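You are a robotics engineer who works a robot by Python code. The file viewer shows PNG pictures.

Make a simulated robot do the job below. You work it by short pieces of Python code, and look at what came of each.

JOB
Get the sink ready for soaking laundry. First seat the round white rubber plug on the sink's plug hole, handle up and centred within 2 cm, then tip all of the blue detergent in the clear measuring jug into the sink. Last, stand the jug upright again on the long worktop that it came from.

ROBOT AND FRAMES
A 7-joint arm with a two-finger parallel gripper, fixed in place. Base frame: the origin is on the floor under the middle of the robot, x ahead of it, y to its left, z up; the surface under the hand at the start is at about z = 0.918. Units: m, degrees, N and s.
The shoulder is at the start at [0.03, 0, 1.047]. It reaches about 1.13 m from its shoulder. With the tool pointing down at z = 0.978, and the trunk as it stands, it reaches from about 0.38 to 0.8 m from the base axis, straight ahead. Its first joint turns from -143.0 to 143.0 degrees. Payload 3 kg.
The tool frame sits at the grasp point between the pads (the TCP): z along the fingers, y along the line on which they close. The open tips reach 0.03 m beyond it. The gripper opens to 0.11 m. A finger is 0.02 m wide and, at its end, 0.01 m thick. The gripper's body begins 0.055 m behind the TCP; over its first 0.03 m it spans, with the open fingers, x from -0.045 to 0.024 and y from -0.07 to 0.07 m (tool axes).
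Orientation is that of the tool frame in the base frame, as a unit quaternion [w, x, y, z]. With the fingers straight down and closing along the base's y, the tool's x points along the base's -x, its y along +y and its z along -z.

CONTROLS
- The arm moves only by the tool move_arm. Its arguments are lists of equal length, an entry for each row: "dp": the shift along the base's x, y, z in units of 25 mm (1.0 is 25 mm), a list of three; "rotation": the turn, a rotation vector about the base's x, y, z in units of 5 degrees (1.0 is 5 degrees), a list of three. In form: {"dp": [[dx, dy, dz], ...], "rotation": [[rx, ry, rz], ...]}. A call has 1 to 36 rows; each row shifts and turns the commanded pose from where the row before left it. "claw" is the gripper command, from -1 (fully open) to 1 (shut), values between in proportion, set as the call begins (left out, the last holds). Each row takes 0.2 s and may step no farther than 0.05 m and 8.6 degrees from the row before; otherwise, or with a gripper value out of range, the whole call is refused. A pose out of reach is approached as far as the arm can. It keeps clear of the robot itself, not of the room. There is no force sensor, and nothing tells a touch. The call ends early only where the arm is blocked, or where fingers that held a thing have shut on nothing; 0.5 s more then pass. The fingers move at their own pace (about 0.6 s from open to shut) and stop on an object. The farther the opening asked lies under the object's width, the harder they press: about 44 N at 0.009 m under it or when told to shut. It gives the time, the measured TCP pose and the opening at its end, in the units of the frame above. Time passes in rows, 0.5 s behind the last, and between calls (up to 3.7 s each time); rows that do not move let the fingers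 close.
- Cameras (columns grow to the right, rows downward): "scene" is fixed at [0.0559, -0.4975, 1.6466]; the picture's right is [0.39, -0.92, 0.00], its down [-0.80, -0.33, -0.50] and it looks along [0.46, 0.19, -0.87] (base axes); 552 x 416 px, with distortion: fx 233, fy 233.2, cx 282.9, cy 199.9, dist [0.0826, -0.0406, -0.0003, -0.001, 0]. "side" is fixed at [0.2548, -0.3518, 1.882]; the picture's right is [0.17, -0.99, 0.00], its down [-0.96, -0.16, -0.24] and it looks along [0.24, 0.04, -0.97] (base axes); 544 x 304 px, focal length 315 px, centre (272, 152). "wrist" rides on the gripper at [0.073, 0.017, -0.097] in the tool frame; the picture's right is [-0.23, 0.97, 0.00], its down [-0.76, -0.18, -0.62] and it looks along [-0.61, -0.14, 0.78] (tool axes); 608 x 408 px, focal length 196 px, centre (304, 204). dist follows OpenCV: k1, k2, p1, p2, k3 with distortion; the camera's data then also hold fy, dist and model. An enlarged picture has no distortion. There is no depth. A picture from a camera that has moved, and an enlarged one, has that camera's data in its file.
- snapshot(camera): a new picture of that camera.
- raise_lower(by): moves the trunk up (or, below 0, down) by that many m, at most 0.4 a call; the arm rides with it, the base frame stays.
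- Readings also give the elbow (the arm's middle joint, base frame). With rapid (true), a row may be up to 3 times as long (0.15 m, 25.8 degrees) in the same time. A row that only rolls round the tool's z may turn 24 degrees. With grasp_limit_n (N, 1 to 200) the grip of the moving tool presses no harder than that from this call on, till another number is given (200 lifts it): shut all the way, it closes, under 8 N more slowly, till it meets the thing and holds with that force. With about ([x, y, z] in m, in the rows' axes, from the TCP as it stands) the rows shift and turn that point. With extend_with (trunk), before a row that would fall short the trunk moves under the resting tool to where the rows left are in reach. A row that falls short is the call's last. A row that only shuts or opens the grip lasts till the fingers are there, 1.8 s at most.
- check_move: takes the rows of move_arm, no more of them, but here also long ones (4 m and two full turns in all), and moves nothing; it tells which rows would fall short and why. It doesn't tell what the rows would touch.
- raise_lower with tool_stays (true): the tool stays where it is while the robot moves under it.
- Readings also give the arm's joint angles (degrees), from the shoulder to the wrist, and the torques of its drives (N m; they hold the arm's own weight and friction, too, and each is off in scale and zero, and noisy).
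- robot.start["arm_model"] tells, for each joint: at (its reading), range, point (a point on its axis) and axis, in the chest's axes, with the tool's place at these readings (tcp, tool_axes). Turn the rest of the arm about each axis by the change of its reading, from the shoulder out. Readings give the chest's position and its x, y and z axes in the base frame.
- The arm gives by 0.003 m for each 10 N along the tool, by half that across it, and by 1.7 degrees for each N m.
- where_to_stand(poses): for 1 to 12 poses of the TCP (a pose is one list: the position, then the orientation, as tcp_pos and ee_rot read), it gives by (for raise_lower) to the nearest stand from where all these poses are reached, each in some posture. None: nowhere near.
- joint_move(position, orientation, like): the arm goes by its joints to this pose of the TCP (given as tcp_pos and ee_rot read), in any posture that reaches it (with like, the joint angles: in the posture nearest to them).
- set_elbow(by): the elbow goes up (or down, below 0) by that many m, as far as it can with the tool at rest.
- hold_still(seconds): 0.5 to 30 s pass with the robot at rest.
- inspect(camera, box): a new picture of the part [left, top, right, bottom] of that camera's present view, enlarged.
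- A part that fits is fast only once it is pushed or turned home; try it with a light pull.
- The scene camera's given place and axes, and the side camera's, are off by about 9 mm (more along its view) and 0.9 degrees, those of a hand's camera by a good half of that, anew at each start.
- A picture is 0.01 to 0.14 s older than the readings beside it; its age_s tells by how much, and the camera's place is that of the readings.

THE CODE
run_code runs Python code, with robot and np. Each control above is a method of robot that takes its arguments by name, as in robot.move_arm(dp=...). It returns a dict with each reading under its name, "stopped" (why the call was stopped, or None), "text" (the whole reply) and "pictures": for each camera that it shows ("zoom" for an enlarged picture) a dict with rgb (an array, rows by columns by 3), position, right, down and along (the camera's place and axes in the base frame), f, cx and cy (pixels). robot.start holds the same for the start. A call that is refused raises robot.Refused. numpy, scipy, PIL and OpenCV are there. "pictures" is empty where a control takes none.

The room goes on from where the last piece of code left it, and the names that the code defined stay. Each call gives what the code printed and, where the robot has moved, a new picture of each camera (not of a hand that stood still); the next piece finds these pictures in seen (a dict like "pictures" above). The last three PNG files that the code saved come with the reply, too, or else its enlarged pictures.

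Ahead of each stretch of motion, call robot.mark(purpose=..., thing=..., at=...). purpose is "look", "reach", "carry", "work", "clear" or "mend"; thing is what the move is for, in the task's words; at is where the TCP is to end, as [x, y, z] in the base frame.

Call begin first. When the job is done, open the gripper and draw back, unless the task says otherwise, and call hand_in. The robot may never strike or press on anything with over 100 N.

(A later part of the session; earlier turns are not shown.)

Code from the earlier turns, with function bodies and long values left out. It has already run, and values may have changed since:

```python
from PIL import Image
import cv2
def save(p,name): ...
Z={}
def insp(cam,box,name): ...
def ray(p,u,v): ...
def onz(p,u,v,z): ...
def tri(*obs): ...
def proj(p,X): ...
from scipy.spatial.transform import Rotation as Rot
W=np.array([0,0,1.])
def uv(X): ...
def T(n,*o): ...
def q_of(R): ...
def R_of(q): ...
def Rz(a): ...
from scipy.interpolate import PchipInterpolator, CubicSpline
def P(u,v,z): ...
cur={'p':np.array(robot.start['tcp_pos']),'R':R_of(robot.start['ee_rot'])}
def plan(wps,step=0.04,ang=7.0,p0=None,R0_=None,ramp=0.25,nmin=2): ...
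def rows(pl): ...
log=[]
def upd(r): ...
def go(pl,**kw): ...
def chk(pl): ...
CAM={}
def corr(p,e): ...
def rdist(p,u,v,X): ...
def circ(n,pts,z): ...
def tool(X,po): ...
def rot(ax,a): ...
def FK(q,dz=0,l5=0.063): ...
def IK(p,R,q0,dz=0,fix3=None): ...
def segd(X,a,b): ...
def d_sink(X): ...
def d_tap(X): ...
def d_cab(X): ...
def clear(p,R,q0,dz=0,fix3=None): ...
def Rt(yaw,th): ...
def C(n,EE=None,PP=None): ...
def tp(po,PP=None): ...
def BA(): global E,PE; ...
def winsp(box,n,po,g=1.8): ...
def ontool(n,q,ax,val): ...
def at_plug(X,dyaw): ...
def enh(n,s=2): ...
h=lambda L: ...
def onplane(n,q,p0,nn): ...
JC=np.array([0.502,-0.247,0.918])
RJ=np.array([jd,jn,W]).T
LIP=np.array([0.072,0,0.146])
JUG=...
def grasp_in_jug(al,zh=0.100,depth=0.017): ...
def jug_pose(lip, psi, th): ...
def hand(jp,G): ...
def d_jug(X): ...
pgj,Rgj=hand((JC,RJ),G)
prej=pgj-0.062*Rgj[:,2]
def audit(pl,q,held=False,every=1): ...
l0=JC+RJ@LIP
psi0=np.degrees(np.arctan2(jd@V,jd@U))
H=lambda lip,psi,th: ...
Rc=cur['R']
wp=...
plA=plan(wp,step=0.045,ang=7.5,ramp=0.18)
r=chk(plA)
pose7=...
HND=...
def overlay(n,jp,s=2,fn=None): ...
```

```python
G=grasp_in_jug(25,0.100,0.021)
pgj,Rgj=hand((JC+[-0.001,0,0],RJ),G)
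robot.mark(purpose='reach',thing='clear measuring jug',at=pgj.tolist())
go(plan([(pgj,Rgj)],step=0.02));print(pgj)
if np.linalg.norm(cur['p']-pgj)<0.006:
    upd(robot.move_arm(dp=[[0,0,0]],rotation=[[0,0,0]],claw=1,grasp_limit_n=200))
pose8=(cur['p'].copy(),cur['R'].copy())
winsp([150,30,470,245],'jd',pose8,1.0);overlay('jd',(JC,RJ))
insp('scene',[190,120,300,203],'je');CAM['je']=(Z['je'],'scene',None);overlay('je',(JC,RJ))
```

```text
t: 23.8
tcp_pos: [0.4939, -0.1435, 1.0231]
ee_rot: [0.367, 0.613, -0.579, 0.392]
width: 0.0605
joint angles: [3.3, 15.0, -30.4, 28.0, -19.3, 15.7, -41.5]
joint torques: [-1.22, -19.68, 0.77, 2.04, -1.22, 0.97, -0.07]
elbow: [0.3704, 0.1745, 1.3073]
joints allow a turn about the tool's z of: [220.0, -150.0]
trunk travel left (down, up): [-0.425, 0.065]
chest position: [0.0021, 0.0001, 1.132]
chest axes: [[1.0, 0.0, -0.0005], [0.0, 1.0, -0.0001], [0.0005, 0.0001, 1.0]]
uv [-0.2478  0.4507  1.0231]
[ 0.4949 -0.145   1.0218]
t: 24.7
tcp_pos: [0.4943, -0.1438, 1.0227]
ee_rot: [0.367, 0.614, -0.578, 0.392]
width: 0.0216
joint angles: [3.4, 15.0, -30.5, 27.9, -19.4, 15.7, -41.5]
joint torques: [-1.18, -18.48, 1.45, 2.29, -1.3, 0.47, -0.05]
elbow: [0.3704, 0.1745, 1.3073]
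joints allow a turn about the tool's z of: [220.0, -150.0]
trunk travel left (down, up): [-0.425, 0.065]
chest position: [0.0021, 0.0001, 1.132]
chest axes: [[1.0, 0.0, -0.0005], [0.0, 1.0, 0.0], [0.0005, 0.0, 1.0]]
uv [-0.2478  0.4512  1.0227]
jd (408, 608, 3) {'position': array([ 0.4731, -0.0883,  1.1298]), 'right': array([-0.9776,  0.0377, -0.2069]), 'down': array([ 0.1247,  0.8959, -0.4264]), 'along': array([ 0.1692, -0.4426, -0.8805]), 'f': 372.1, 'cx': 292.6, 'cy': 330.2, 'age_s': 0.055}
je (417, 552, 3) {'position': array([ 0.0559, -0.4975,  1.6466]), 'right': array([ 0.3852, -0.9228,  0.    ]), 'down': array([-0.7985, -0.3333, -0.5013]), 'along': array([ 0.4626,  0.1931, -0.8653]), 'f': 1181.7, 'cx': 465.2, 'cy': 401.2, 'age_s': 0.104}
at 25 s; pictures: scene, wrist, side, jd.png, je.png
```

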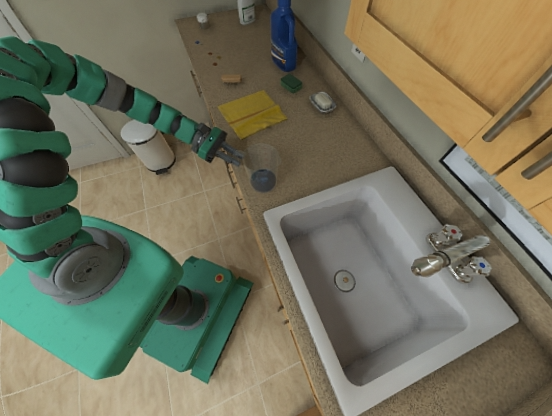

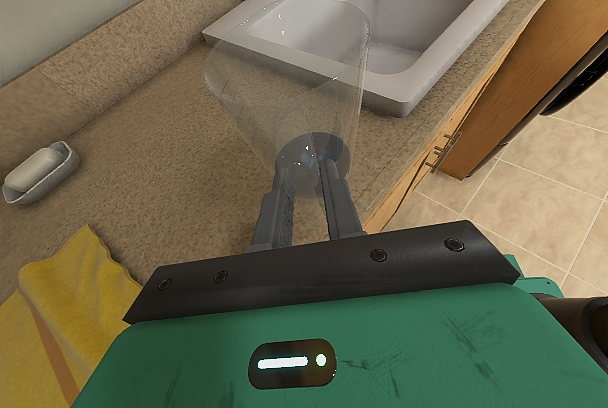

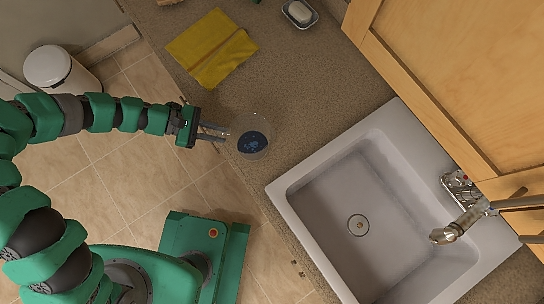

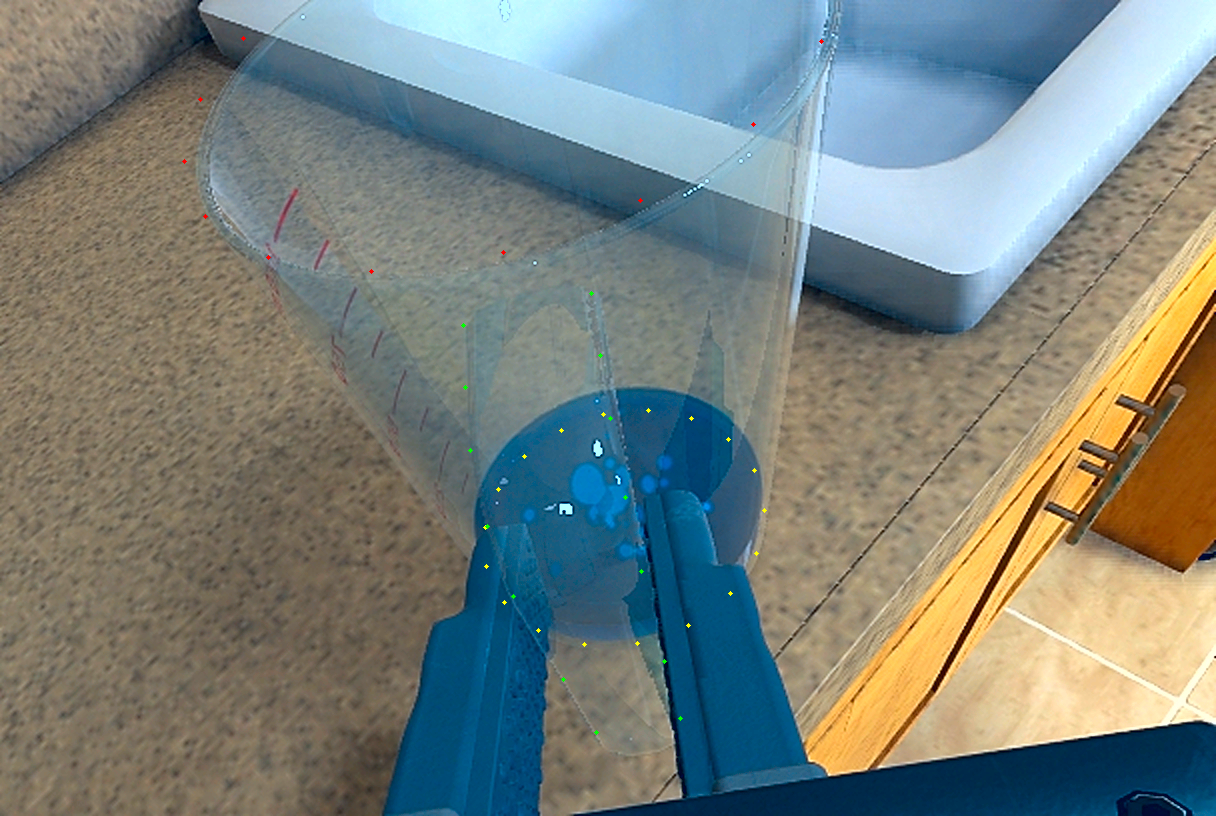

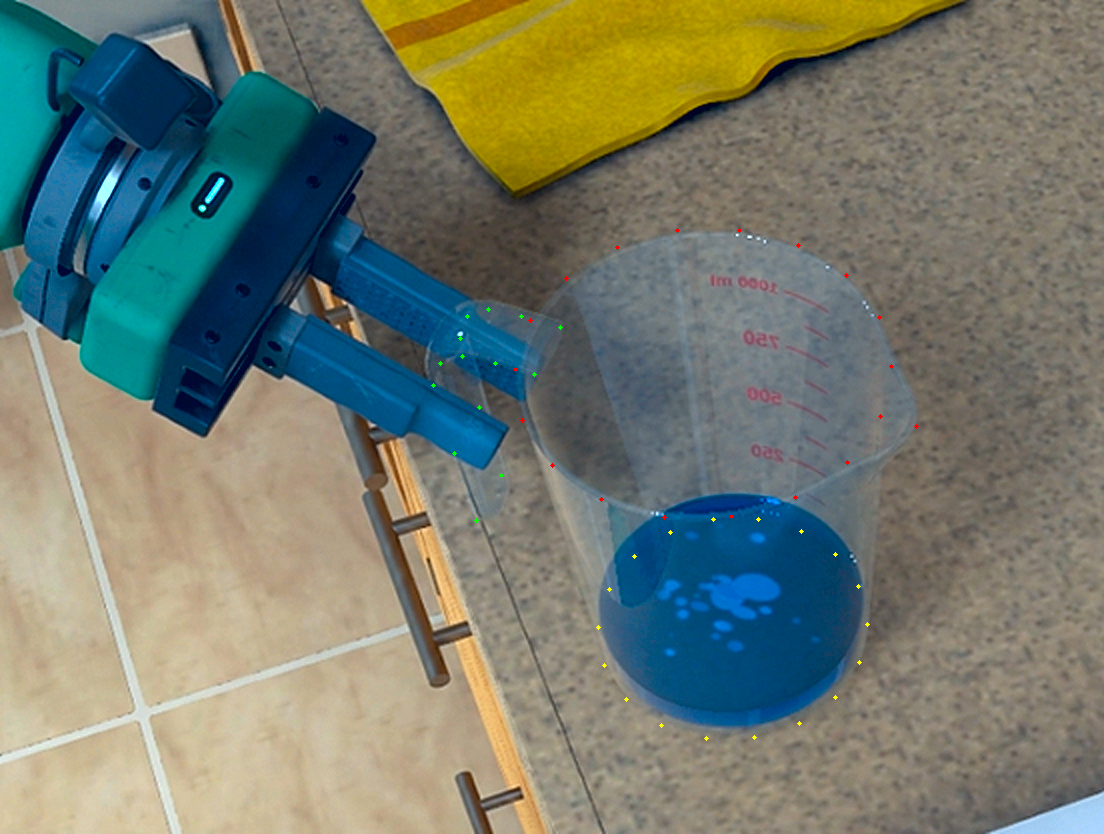

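```python
G=(RJ.T@(pose8[0]-JC),RJ.T@pose8[1])
plB=plan([H(l0+[0,0,0.055],psi0,0),H(P(-0.02,0.60,1.137),22,11),H(P(0.075,0.60,1.11),0,28)],step=0.035,ang=6,ramp=0.2)
q=audit(plB,log[-1]['joint angles'],True,3)
r=chk(plB)
if 'every row is in reach' in r['text']:
    robot.mark(purpose='carry',thing='clear measuring jug',at=plB[0][-1].tolist())
    go(plB)
    pose9=(cur['p'].copy(),cur['R'].copy())
    def jug_now(po): Rj=po[1]@G[1].T;return po[0]-Rj@G[0],Rj
    winsp([150,30,470,245],'jf',pose9,1.0);overlay('jf',jug_now(pose9))
    insp('scene',[240,110,420,245],'jg');CAM['jg']=(Z['jg'],'scene',None);overlay('jg',jug_now(pose9))
```

```text
q [  3.  15. -31.  28. -19.  16. -41.] err 0.0 arm sink 0.125 tap 0.643 cab 0.437 | hand sink 0.077 tap 0.602 jug sink 0.000 tap 0.430 tilt 0 roll 0 lip [-0.133  0.584  1.064]
q [  1.  13. -29.  28. -20.  16. -48.] err 0.0 arm sink 0.175 tap 0.644 cab 0.406 | hand sink 0.127 tap 0.603 jug sink 0.055 tap 0.430 tilt 0 roll 0 lip [-0.133  0.583  1.119]
q [ 14.  12. -23.  24. -20.  22. -55.] err 0.0 arm sink 0.211 tap 0.603 cab 0.318 | hand sink 0.161 tap 0.573 jug sink 0.066 tap 0.367 tilt 7 roll 1 lip [-0.066  0.59   1.136]
q [ 25.  13. -17.  20. -21.  26. -59.] err 0.0 arm sink 0.249 tap 0.535 cab 0.216 | hand sink 0.201 tap 0.509 jug sink 0.053 tap 0.298 tilt 15 roll 1 lip [0.004 0.602 1.132]
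q [ 33.  14. -12.  16. -19.  28. -62.] err 0.0 arm sink 0.282 tap 0.460 cab 0.116 | hand sink 0.241 tap 0.427 jug sink 0.049 tap 0.244 tilt 25 roll 0 lip [0.062 0.601 1.115]
q [ 34.  15. -11.  16. -19.  29. -63.] err 0.0 arm sink 0.287 tap 0.440 cab 0.090 | hand sink 0.250 tap 0.405 jug sink 0.047 tap 0.232 tilt 28 roll -0 lip [0.075 0.6   1.11 ]
14 every row is in reach
t: 28.0
tcp_pos: [0.494, -0.3515, 1.1549]
ee_rot: [-0.293, -0.362, 0.877, -0.12]
width: 0.0216
joint angles: [26.0, 14.9, -3.8, 16.1, -27.9, 29.2, -60.9]
joint torques: [-2.16, -32.35, -1.53, -8.52, -2.36, 1.05, 0.03]
elbow: [0.4147, -0.145, 1.4677]
joints allow a turn about the tool's z of: [230.0, -110.0]
trunk travel left (down, up): [-0.425, 0.065]
chest position: [0.0025, -0.0002, 1.132]
chest axes: [[1.0, 0.0, -0.0009], [0.0, 1.0, 0.0002], [0.0009, -0.0002, 1.0]]
uv [-0.1008  0.5979  1.1549]
jf (408, 608, 3) {'position': array([ 0.4806, -0.3411,  1.2773]), 'right': array([-0.5581,  0.8187, -0.1348]), 'down': array([0.8225, 0.5675, 0.0409]), 'along': array([ 0.11 , -0.088, -0.99 ]), 'f': 372.1, 'cx': 292.6, 'cy': 330.2, 'age_s': 0.04}
jg (417, 552, 3) {'position': array([ 0.0559, -0.4975,  1.6466]), 'right': array([ 0.3852, -0.9228,  0.    ]), 'down': array([-0.7985, -0.3333, -0.5013]), 'along': array([ 0.4626,  0.1931, -0.8653]), 'f': 726.8, 'cx': 133.2, 'cy': 276.8, 'age_s': 0.09}
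at 28 s; pictures: scene, wrist, side, jf.png, jg.png
```

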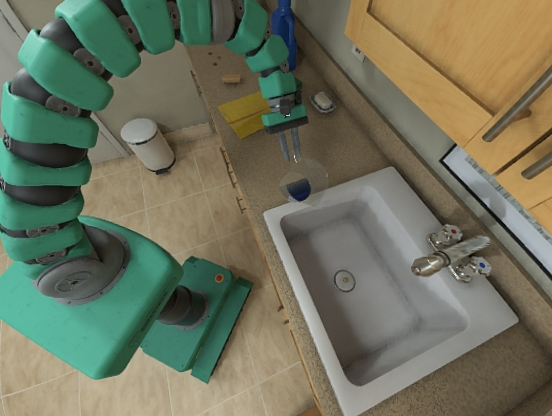

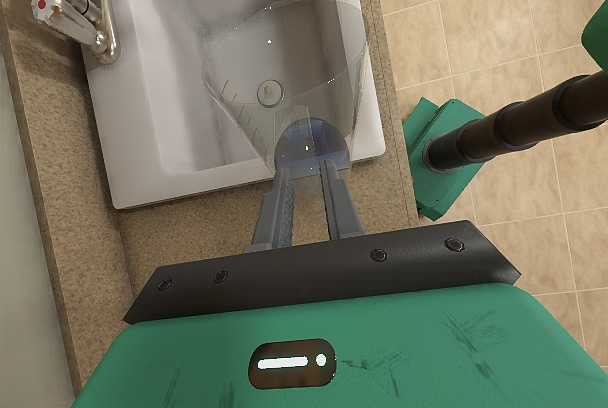

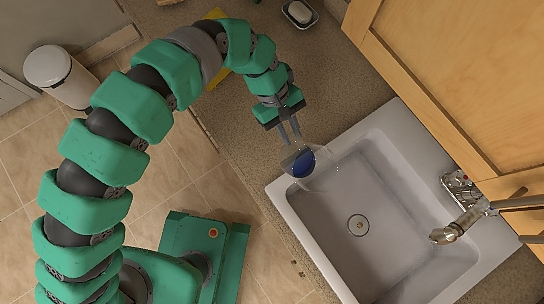

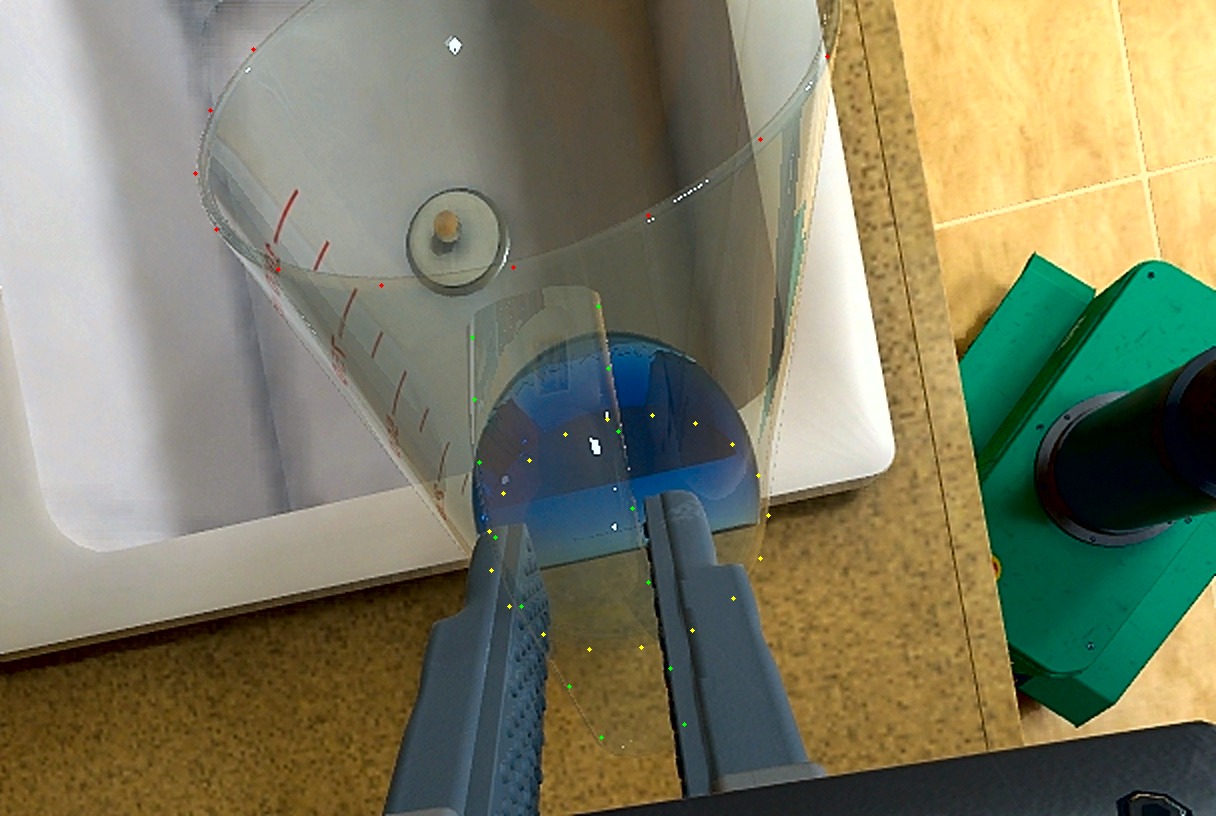

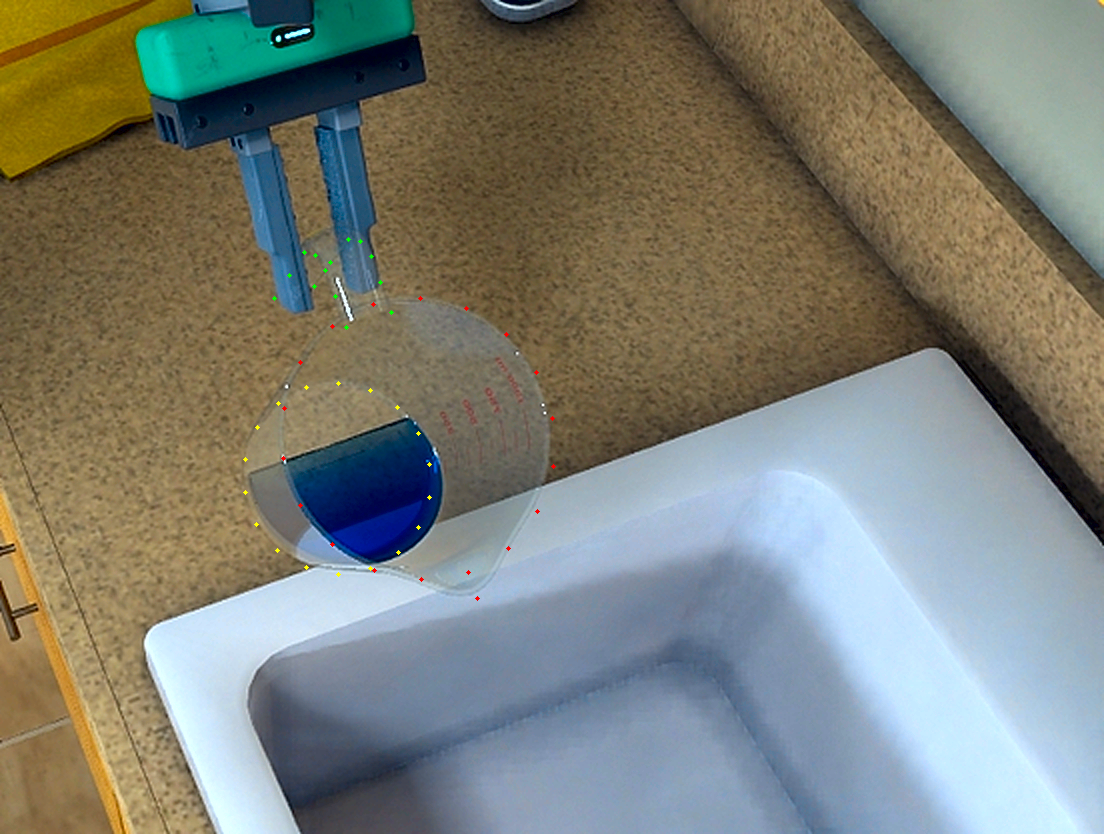

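```python
T('cab corner',(C('si'),341.5,27),(C('sc'),345,33));T('cab door',(C('si'),474,181),(C('sc'),463,147));T('cab handle',(C('si'),491,205),(C('sc'),486,138))
tab=np.array([[28,0.075,0.60,1.11,0],[47,0.125,0.602,1.055,-4],[66,0.155,0.607,1.0,-8],[90,0.152,0.615,0.945,-13],[122,0.125,0.62,0.912,-16]])
ft=PchipInterpolator(tab[:,0],tab[:,1:])
def pourpath(ths):
    ps=[];Rs=[]
    for th in ths:
        a=ft(th);p,R=H(P(*a[:3]),a[3],th);ps.append(p);Rs.append(R)
    return np.array(ps),Rot.from_matrix(np.array(Rs))
st=np.array([1.5,3.5,5,6,6,6,5.5,4.5,3.5,3,2.5,2.5,2.5,2.5,2.5,2.5,2.5,3,3,3.5,4,4,4,4,3.5,2.5,1]);st*=94/st.sum()
ths=np.r_[28,28+np.cumsum(st)]
plC=pourpath(ths)
q=audit(plC,log[-1]['joint angles'],True,2);r=chk(plC);print(np.linalg.norm(np.diff(plC[0],axis=0),axis=1).max(),plC[0][0]-cur['p'])
```

```text
cab corner [ 0.624  -0.4119  1.3913] [-0.15    0.7325  1.3913] [0.0004, 0.0004]
cab door [ 0.3841 -0.6486  1.3917] [0.187  0.7303 1.3917] [0.0005, 0.0005]
cab handle [ 0.34   -0.6391  1.4467] [0.2115 0.6923 1.4467] [0.0013, 0.0013]
q [ 26.  15.  -4.  16. -28.  29. -61.] err 0.0 arm sink 0.287 tap 0.440 cab 0.090 | hand sink 0.250 tap 0.405 jug sink 0.047 tap 0.232 tilt 28 roll -0 lip [0.075 0.6   1.11 ]
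q [ 28.  14.  -2.  16. -26.  28. -63.] err 0.0 arm sink 0.284 tap 0.413 cab 0.072 | hand sink 0.254 tap 0.379 jug sink 0.041 tap 0.218 tilt 33 roll 0 lip [0.09  0.6   1.096]
q [ 32.  13.   1.  17. -23.  26. -70.] err 0.0 arm sink 0.282 tap 0.354 cab 0.055 | hand sink 0.251 tap 0.318 jug sink 0.033 tap 0.189 tilt 44 roll 0 lip [0.119 0.602 1.064]
q [ 37.  13.   5.  17. -18.  25. -78.] err 0.0 arm sink 0.282 tap 0.289 cab 0.047 | hand sink 0.254 tap 0.254 jug sink 0.030 tap 0.163 tilt 56 roll 0 lip [0.143 0.604 1.029]
q [ 41.  13.   9.  16. -13.  25. -85.] err 0.0 arm sink 0.282 tap 0.239 cab 0.048 | hand sink 0.255 tap 0.208 jug sink 0.029 tap 0.148 tilt 66 roll 0 lip [0.155 0.607 1.001]
q [ 42.  13.  11.  16. -10.  25. -90.] err 0.0 arm sink 0.282 tap 0.212 cab 0.052 | hand sink 0.248 tap 0.185 jug sink 0.026 tap 0.144 tilt 72 roll 0 lip [0.155 0.609 0.984]
q [ 44.  14.  13.  16.  -7.  25. -94.] err 0.0 arm sink 0.279 tap 0.192 cab 0.056 | hand sink 0.240 tap 0.167 jug sink 0.025 tap 0.140 tilt 77 roll 0 lip [0.154 0.611 0.971]
q [ 45.  14.  14.  15.  -4.  25. -97.] err 0.0 arm sink 0.270 tap 0.172 cab 0.050 | hand sink 0.231 tap 0.150 jug sink 0.026 tap 0.136 tilt 82 roll -0 lip [0.153 0.613 0.959]
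q [  46.   15.   16.   15.   -1.   25. -101.] err 0.0 arm sink 0.260 tap 0.154 cab 0.055 | hand sink 0.222 tap 0.134 jug sink 0.028 tap 0.131 tilt 87 roll 0 lip [0.153 0.614 0.95 ]
q [  48.   15.   17.   14.    3.   26. -105.] err 0.0 arm sink 0.249 tap 0.137 cab 0.068 | hand sink 0.209 tap 0.116 jug sink 0.034 tap 0.126 tilt 93 roll -0 lip [0.151 0.616 0.941]
q [  50.   16.   19.   14.    8.   27. -110.] err 0.0 arm sink 0.234 tap 0.119 cab 0.088 | hand sink 0.187 tap 0.097 jug sink 0.040 tap 0.123 tilt 99 roll -0 lip [0.148 0.617 0.932]
q [  52.   17.   20.   13.   15.   29. -116.] err 0.0 arm sink 0.211 tap 0.100 cab 0.116 | hand sink 0.158 tap 0.076 jug sink 0.049 tap 0.123 tilt 107 roll -0 lip [0.142 0.618 0.923]
q [  55.   19.   21.   12.   21.   31. -121.] err 0.0 arm sink 0.185 tap 0.088 cab 0.148 | hand sink 0.128 tap 0.062 jug sink 0.047 tap 0.125 tilt 115 roll 0 lip [0.133 0.619 0.916]
q [  57.   20.   22.   12.   27.   32. -124.] err 0.0 arm sink 0.164 tap 0.083 cab 0.174 | hand sink 0.105 tap 0.057 jug sink 0.043 tap 0.128 tilt 121 roll 0 lip [0.126 0.62  0.912]
q [  57.   20.   22.   12.   28.   33. -124.] err 0.0 arm sink 0.161 tap 0.082 cab 0.179 | hand sink 0.102 tap 0.057 jug sink 0.042 tap 0.129 tilt 122 roll 0 lip [0.125 0.62  0.912]
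27 every row is in reach
0.025125625924958737 [-0.0006 -0.0015  0.001 ]
at 28 s; pictures: scene, wrist, side
```

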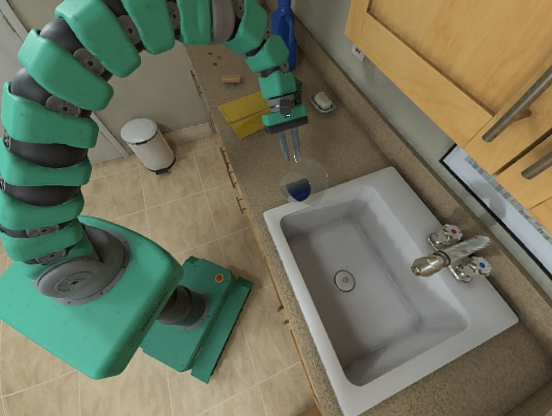

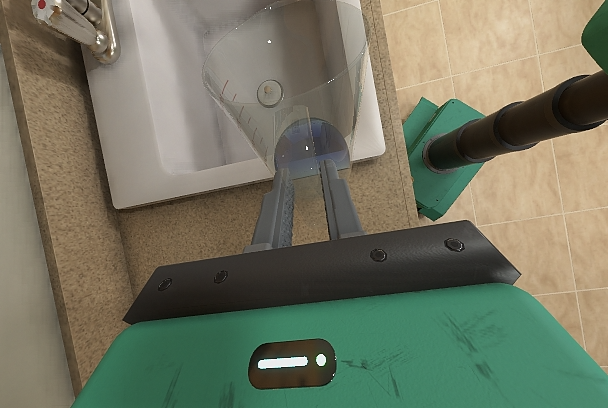

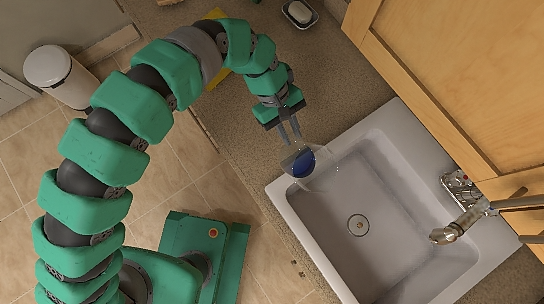

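```python
robot.mark(purpose='work',thing='blue detergent in the clear measuring jug',at=plC[0][-1].tolist())
r=go(plC)
if r['stopped'] is None: upd(robot.hold_still(seconds=2.0))
pose10=(cur['p'].copy(),cur['R'].copy())
winsp([130,0,470,228],'jh',pose10,1.2)
insp('scene',[270,185,430,345],'ji')
insp('side',[260,140,440,290],'jj')
```

```text
t: 33.8
tcp_pos: [0.2989, -0.5536, 1.0822]
ee_rot: [0.461, -0.22, 0.852, 0.117]
width: 0.0212
joint angles: [47.4, 20.9, 27.9, 9.0, 24.0, 34.6, -123.2]
joint torques: [-2.28, -28.57, -5.98, -4.29, 3.17, 1.04, -0.06]
elbow: [0.0826, -0.4448, 1.3297]
joints allow a turn about the tool's z of: [300.0, -50.0]
trunk travel left (down, up): [-0.425, 0.065]
chest position: [0.0001, 0.0, 1.1309]
chest axes: [[1.0, 0.0, -0.0004], [0.0, 1.0, 0.0001], [0.0004, -0.0001, 1.0]]
uv [0.1801 0.6028 1.0822]
t: 35.8
tcp_pos: [0.2988, -0.5535, 1.0821]
ee_rot: [0.461, -0.219, 0.852, 0.117]
width: 0.0212
joint angles: [47.3, 20.9, 28.0, 9.0, 23.9, 34.6, -123.2]
joint torques: [-1.75, -26.63, -5.66, -3.71, 3.07, 1.48, 0.03]
elbow: [0.0826, -0.4448, 1.3297]
trunk travel left (down, up): [-0.425, 0.065]
chest position: [-0.0001, -0.0001, 1.1309]
chest axes: [[1.0, 0.0, -0.0003], [0.0, 1.0, 0.0001], [0.0003, -0.0001, 1.0]]
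uv [0.1801 0.6027 1.0821]
jh (408, 608, 3) {'position': array([ 0.1828, -0.5977,  1.0747]), 'right': array([-0.3625,  0.9129,  0.1873]), 'down': array([-0.0061, -0.2033,  0.9791]), 'along': array([0.932 , 0.3538, 0.0792]), 'f': 350.7, 'cx': 311.2, 'cy': 364.8, 'age_s': 0.045}
ji (417, 552, 3) {'position': array([ 0.0559, -0.4975,  1.6466]), 'right': array([ 0.3852, -0.9228,  0.    ]), 'down': array([-0.7985, -0.3333, -0.5013]), 'along': array([ 0.4626,  0.1931, -0.8653]), 'f': 621.8, 'cx': 101.4, 'cy': 39.5, 'age_s': 0.095}
jj (304, 544, 3) {'position': array([ 0.2548, -0.3518,  1.882 ]), 'right': array([ 0.1686, -0.9857,  0.    ]), 'down': array([-0.9563, -0.1635, -0.2424]), 'along': array([ 0.2389,  0.0409, -0.9702]), 'f': 638.1, 'cx': 113.9, 'cy': 24.3, 'age_s': 0.103}
at 36 s; pictures: scene, wrist, side, jh.png, ji.png, jj.png
```

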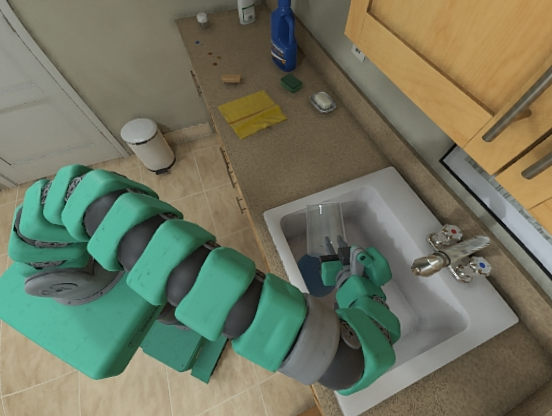

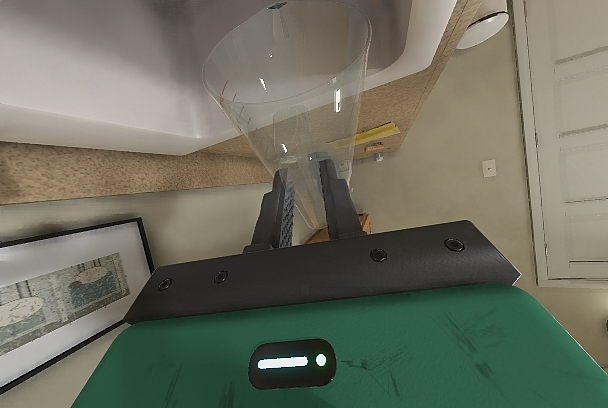

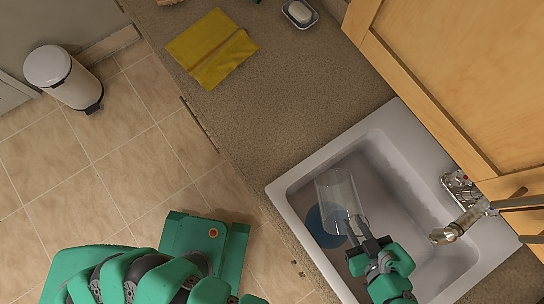

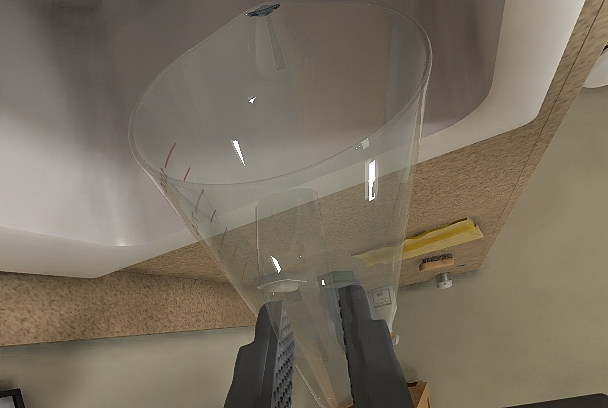

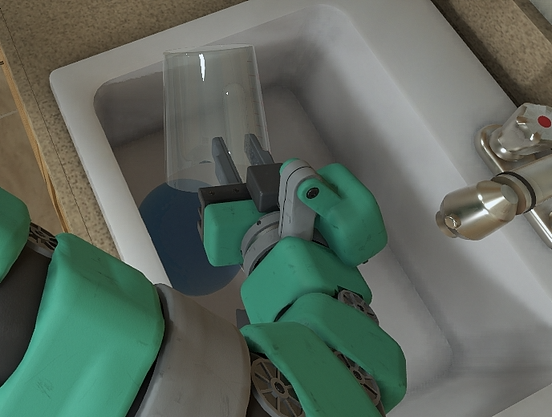

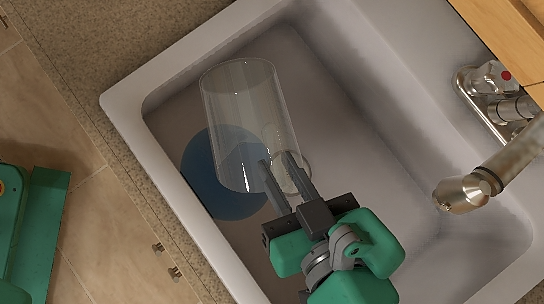

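```python
winsp([230,0,330,67],'k1',pose10,1.4)
upd(robot.hold_still(seconds=2.0))
winsp([230,0,330,67],'k2',pose10,1.4)
```

```text
k1 (408, 608, 3) {'position': array([ 0.1828, -0.5977,  1.0747]), 'right': array([-0.3625,  0.9129,  0.1873]), 'down': array([-0.0061, -0.2033,  0.9791]), 'along': array([0.932 , 0.3538, 0.0792]), 'f': 1192.2, 'cx': 449.9, 'cy': 1240.3, 'age_s': 0.045}
t: 37.8
tcp_pos: [0.2988, -0.5535, 1.0821]
ee_rot: [0.461, -0.219, 0.852, 0.117]
width: 0.0212
joint angles: [47.3, 20.9, 28.0, 9.0, 23.9, 34.6, -123.2]
joint torques: [-2.11, -26.9, -5.43, -4.08, 3.14, 1.4, 0.06]
elbow: [0.0826, -0.4448, 1.3297]
trunk travel left (down, up): [-0.425, 0.065]
chest position: [-0.0001, 0.0, 1.1309]
chest axes: [[1.0, 0.0, -0.0003], [0.0, 1.0, 0.0001], [0.0003, -0.0001, 1.0]]
uv [0.1801 0.6027 1.0821]
k2 (408, 608, 3) {'position': array([ 0.1828, -0.5977,  1.0746]), 'right': array([-0.3624,  0.9129,  0.1873]), 'down': array([-0.0061, -0.2033,  0.9791]), 'along': array([0.932 , 0.3537, 0.0792]), 'f': 1192.2, 'cx': 449.9, 'cy': 1240.3, 'age_s': 0.046}
at 38 s; pictures: scene, wrist, side, k1.png, k2.png
```

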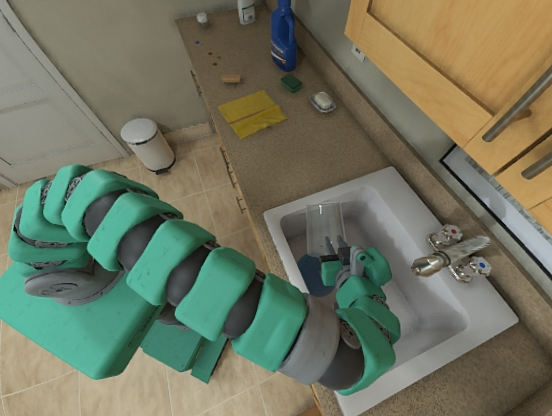

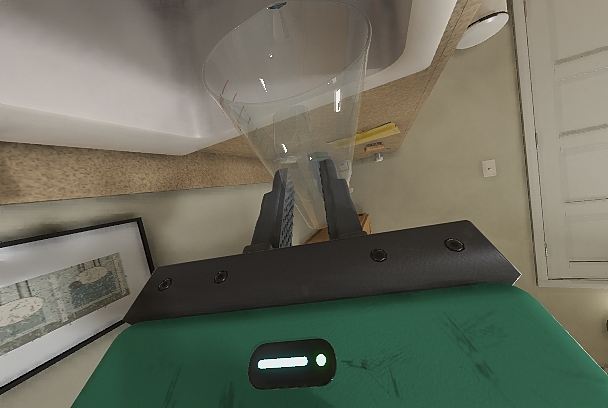

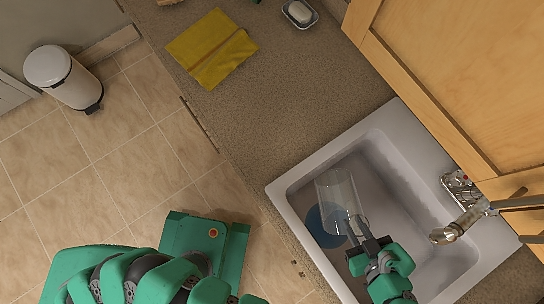

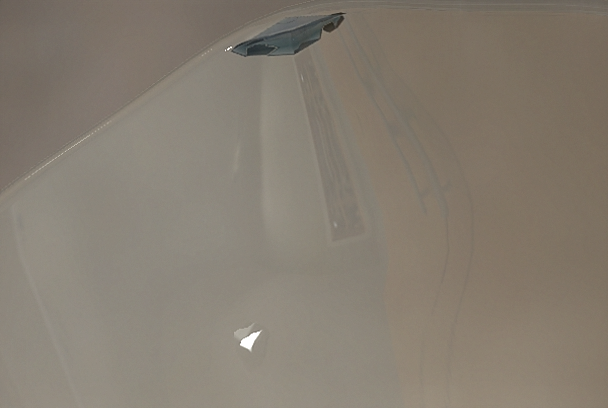

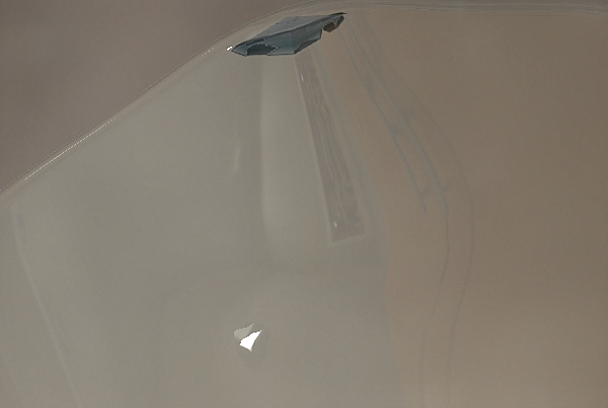

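```python
wp=[H(P(*ft(t)[:3])+W*0.005,ft(t)[3],t) for t in (105,88,66,47,28)]+[H(P(-0.02,0.60,1.137),22,11),H(l0+P(0.012,0,0.055),psi0-3,0),H(l0+[0,0,0.014],psi0,0)]
plD=plan(wp,step=0.04,ang=7.5,ramp=0.14)
q=audit(plD,log[-1]['joint angles'],True,2);r=chk(plD)
```

```text
q [  47.   21.   28.    9.   24.   34. -123.] err 0.0 arm sink 0.161 tap 0.082 cab 0.180 | hand sink 0.101 tap 0.057 jug sink 0.042 tap 0.129 tilt 122 roll 0 lip [0.126 0.62  0.911]
q [  45.   20.   28.    9.   19.   33. -121.] err 0.0 arm sink 0.178 tap 0.086 cab 0.160 | hand sink 0.120 tap 0.060 jug sink 0.046 tap 0.125 tilt 118 roll 0 lip [0.131 0.62  0.916]
q [  39.   17.   28.   10.    5.   31. -113.] err 0.0 arm sink 0.221 tap 0.107 cab 0.108 | hand sink 0.169 tap 0.082 jug sink 0.051 tap 0.121 tilt 105 roll 0 lip [0.143 0.618 0.93 ]
q [  34.   14.   26.   12.  -10.   28. -103.] err 0.0 arm sink 0.258 tap 0.145 cab 0.064 | hand sink 0.219 tap 0.124 jug sink 0.035 tap 0.127 tilt 91 roll 0 lip [0.151 0.616 0.948]
q [ 30.  13.  22.  13. -22.  26. -91.] err 0.0 arm sink 0.284 tap 0.196 cab 0.056 | hand sink 0.245 tap 0.172 jug sink 0.031 tap 0.138 tilt 77 roll 0 lip [0.157 0.61  0.978]
q [ 25.  12.  18.  15. -32.  26. -80.] err 0.0 arm sink 0.286 tap 0.258 cab 0.045 | hand sink 0.260 tap 0.226 jug sink 0.033 tap 0.151 tilt 62 roll 0 lip [0.152 0.606 1.015]
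q [ 20.  13.  14.  16. -38.  27. -69.] err 0.0 arm sink 0.287 tap 0.335 cab 0.050 | hand sink 0.257 tap 0.298 jug sink 0.035 tap 0.179 tilt 48 roll 0 lip [0.127 0.602 1.057]
q [ 14.  14.   9.  16. -43.  29. -61.] err 0.0 arm sink 0.288 tap 0.411 cab 0.068 | hand sink 0.258 tap 0.377 jug sink 0.045 tap 0.216 tilt 34 roll 0 lip [0.091 0.601 1.098]
q [  8.  14.   6.  18. -48.  29. -55.] err 0.0 arm sink 0.280 tap 0.481 cab 0.138 | hand sink 0.238 tap 0.450 jug sink 0.057 tap 0.255 tilt 23 roll 1 lip [0.047 0.607 1.127]
q [  3.  14.   3.  21. -53.  28. -48.] err 0.0 arm sink 0.245 tap 0.543 cab 0.226 | hand sink 0.197 tap 0.519 jug sink 0.055 tap 0.305 tilt 14 roll 0 lip [-0.004  0.602  1.135]
q [ -4.  13.   0.  25. -58.  25. -38.] err 0.0 arm sink 0.209 tap 0.597 cab 0.313 | hand sink 0.159 tap 0.568 jug sink 0.062 tap 0.360 tilt 7 roll 1 lip [-0.06   0.593  1.135]
q [-11.  13.  -3.  29. -64.  23. -26.] err 0.0 arm sink 0.175 tap 0.637 cab 0.392 | hand sink 0.129 tap 0.598 jug sink 0.058 tap 0.415 tilt 1 roll 0 lip [-0.116  0.583  1.122]
q [-12.  15.  -4.  29. -67.  22. -19.] err 0.0 arm sink 0.142 tap 0.643 cab 0.425 | hand sink 0.094 tap 0.602 jug sink 0.019 tap 0.428 tilt 0 roll -0 lip [-0.131  0.583  1.083]
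q [-12.  15.  -4.  30. -67.  22. -19.] err 0.0 arm sink 0.138 tap 0.643 cab 0.429 | hand sink 0.089 tap 0.602 jug sink 0.014 tap 0.429 tilt 0 roll -0 lip [-0.133  0.584  1.078]
25 every row is in reach
at 38 s; pictures: scene, wrist, side
```

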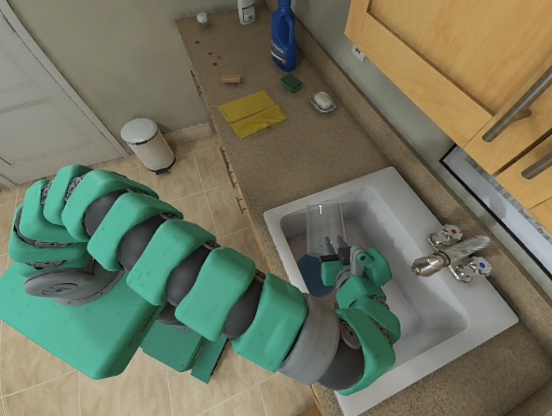

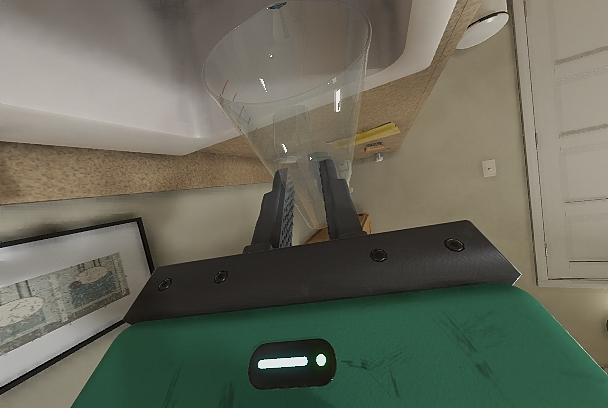

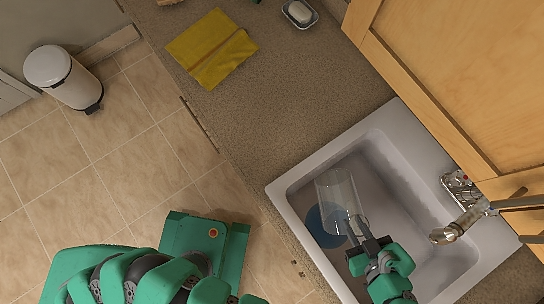

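```python
pe=plD[0][-1]
plD2=(np.r_[plD[0],[pe-W*d for d in (0.005,0.009,0.012,0.014)]],Rot.concatenate([plD[1]]+[plD[1][-1]]*4))
robot.mark(purpose='carry',thing='clear measuring jug',at=plD2[0][-1].tolist())
r=go(plD2)
pose11=(cur['p'].copy(),cur['R'].copy())
jp=jug_now(pose11);print(pose11[0]-pose8[0],jp[0],np.degrees(np.arccos(jp[1][2,2])))
winsp([150,30,470,245],'jk',pose11,1.0);overlay('jk',(JC,RJ))
insp('scene',[190,120,300,203],'jl');CAM['jl']=(Z['jl'],'scene',None);overlay('jl',(JC,RJ))
```

```text
t: 44.4
tcp_pos: [0.4923, -0.1458, 1.0227]
ee_rot: [0.37, 0.612, -0.578, 0.392]
width: 0.0212
joint angles: [2.8, 15.0, -29.9, 28.1, -20.4, 15.8, -40.8]
joint torques: [-1.46, -14.01, -1.33, 0.23, -0.1, -1.64, -0.1]
elbow: [0.371, 0.1752, 1.3061]
joints allow a turn about the tool's z of: [220.0, -150.0]
trunk travel left (down, up): [-0.425, 0.065]
chest position: [0.0005, -0.0006, 1.13]
chest axes: [[1.0, 0.0, -0.0004], [0.0, 1.0, 0.0], [0.0004, 0.0, 1.0]]
uv [-0.245   0.4512  1.0227]
[-0.002 -0.002  0.   ] [ 0.4993 -0.2496  0.9185] 0.3148385292237823
jk (408, 608, 3) {'position': array([ 0.4714, -0.088 ,  1.1298]), 'right': array([-0.9773,  0.0399, -0.208 ]), 'down': array([ 0.1277,  0.8945, -0.4285]), 'along': array([ 0.169 , -0.4454, -0.8793]), 'f': 372.1, 'cx': 292.6, 'cy': 330.2, 'age_s': 0.05}
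jl (417, 552, 3) {'position': array([ 0.0559, -0.4975,  1.6466]), 'right': array([ 0.3852, -0.9228,  0.    ]), 'down': array([-0.7985, -0.3333, -0.5013]), 'along': array([ 0.4626,  0.1931, -0.8653]), 'f': 1181.7, 'cx': 465.2, 'cy': 401.2, 'age_s': 0.1}
at 44 s; pictures: scene, wrist, side, jk.png, jl.png
```

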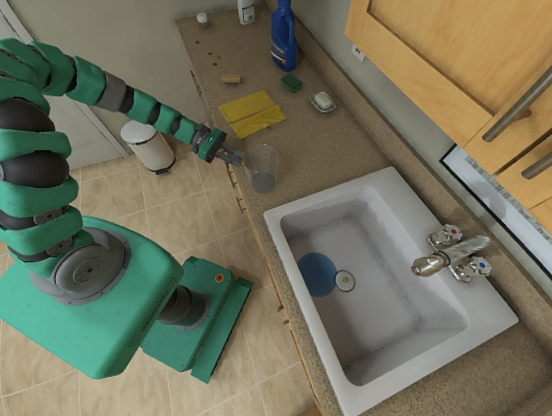

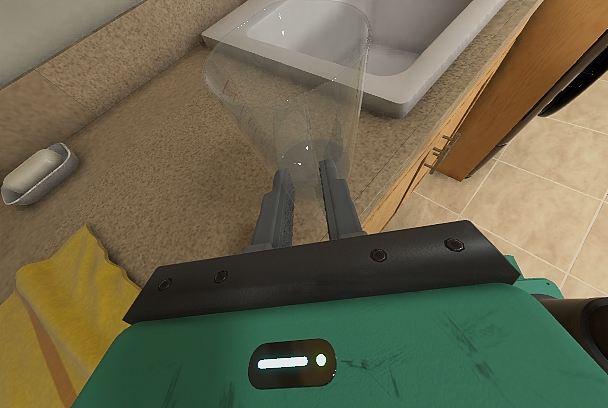

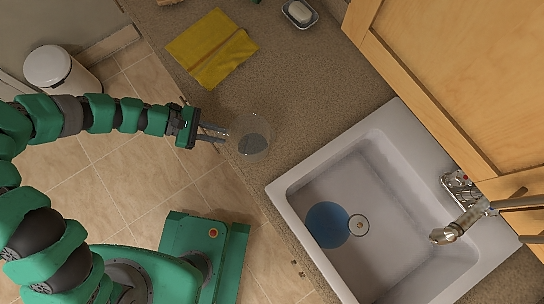

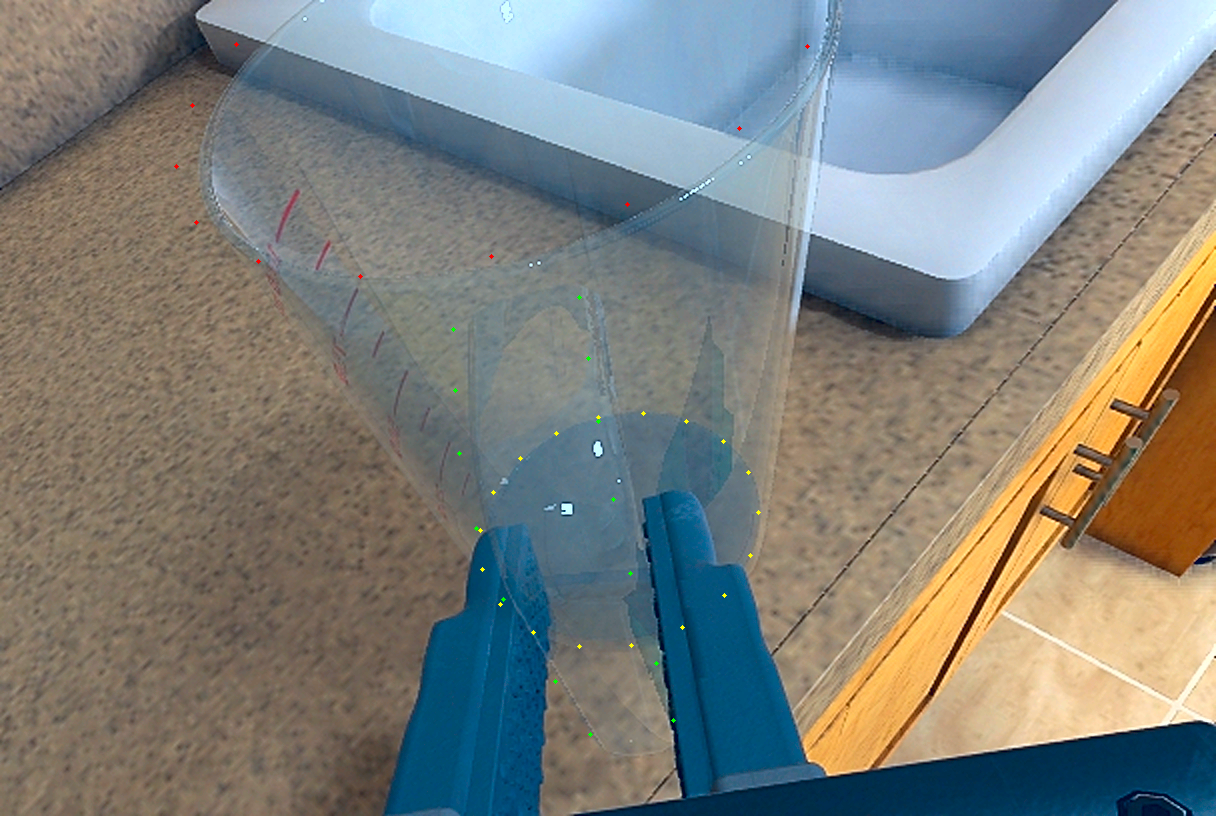

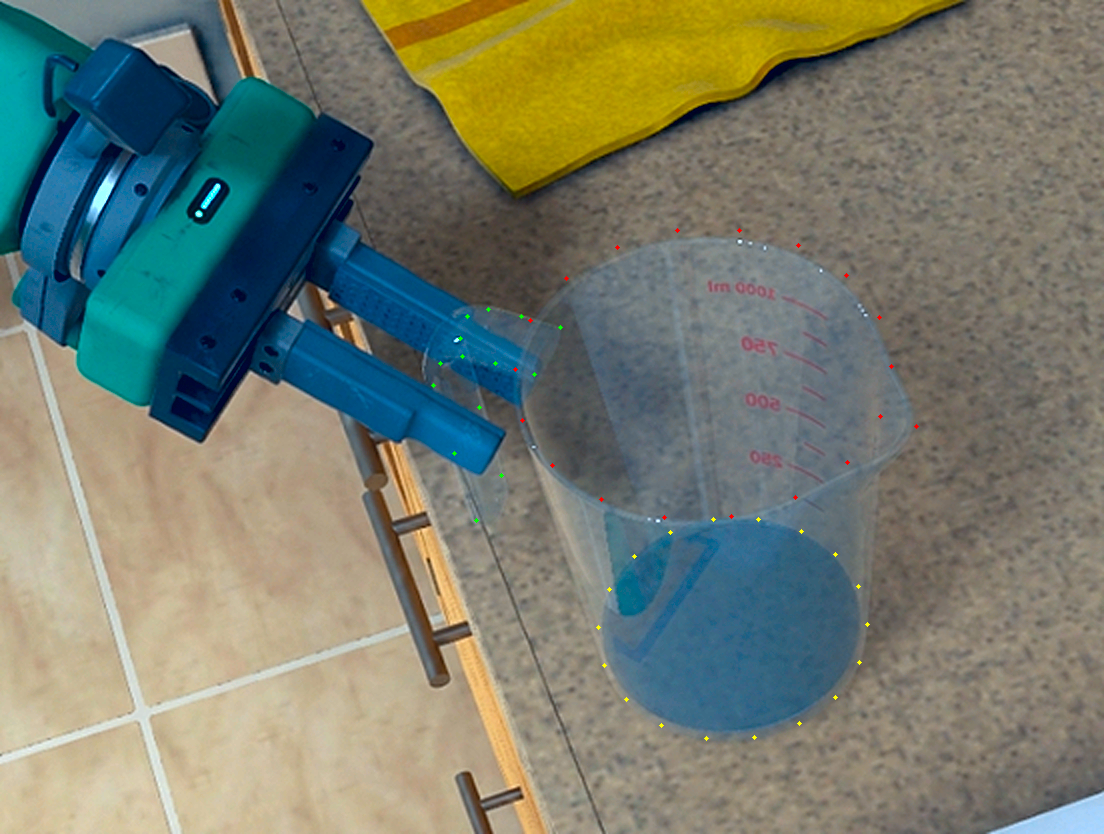

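```python
insp('side',[208,112,262,160],'hc');CAM['hc']=(Z['hc'],'side',None)
insp('scene',[222,135,285,198],'hd');CAM['hd']=(Z['hd'],'scene',None)
enh('hc');enh('hd')
a=cv2.blur(Z['jg']['rgb'],(3,3)).astype(int)
print('wedge in tilted jug (scene):');
for k in range(-8,40,4): print(k,a[215+k,183+int(k*0.33)])
b=cv2.blur(Z['jl']['rgb'],(9,9)).astype(int);print('film',b[320,390],'beside',b[285,290],b[200,380])
w=cv2.resize(Z['jg']['rgb'][140:310,110:290],None,fx=3,fy=3,interpolation=cv2.INTER_CUBIC)
w2=cv2.resize(Z['hd']['rgb'][40:400,130:490],(510,510),interpolation=cv2.INTER_CUBIC)
Image.fromarray(np.hstack([w,w2])).save('cmp.png')
jp10=jug_now(pose10);lip=jp10[0]+jp10[1]@LIP
for dz in (0.002,0.005): print([uv(onz(C('k2'),*q,lip[2]+dz)-lip) for q in [(228,50),(345,13),(295,54),(290,17)]])
```

```text
hc (304, 544, 3) {'position': array([ 0.2548, -0.3518,  1.882 ]), 'right': array([ 0.1686, -0.9857,  0.    ]), 'down': array([-0.9563, -0.1635, -0.2424]), 'along': array([ 0.2389,  0.0409, -0.9702]), 'f': 1994.0, 'cx': 506.3, 'cy': 253.3, 'age_s': 0.108}
hd (417, 552, 3) {'position': array([ 0.0559, -0.4975,  1.6466]), 'right': array([ 0.3852, -0.9228,  0.    ]), 'down': array([-0.7985, -0.3333, -0.5013]), 'along': array([ 0.4626,  0.1931, -0.8653]), 'f': 1553.9, 'cx': 470.7, 'cy': 429.9, 'age_s': 0.1}
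wedge in tilted jug (scene):
-8 [110 100  80]
-4 [106  97  77]
0 [83 78 65]
4 [59 63 58]
8 [56 60 57]
12 [48 52 54]
16 [38 43 49]
20 [35 41 50]
24 [30 35 46]
28 [27 31 44]
32 [22 27 41]
36 [20 24 39]
film [72 72 64] beside [117 106  84] [99 80 67]
[array([-0.0013,  0.0102,  0.002 ]), array([-0.0063, -0.0068,  0.002 ]), array([-0.0076,  0.0024,  0.002 ]), array([-0.0022,  0.0001,  0.002 ])]
[array([0.0019, 0.0088, 0.005 ]), array([-0.003 , -0.0079,  0.005 ]), array([-0.0043,  0.0011,  0.005 ]), array([ 0.001 , -0.0011,  0.005 ])]
at 44 s; pictures: hc.png, hd.png, cmp.png
```

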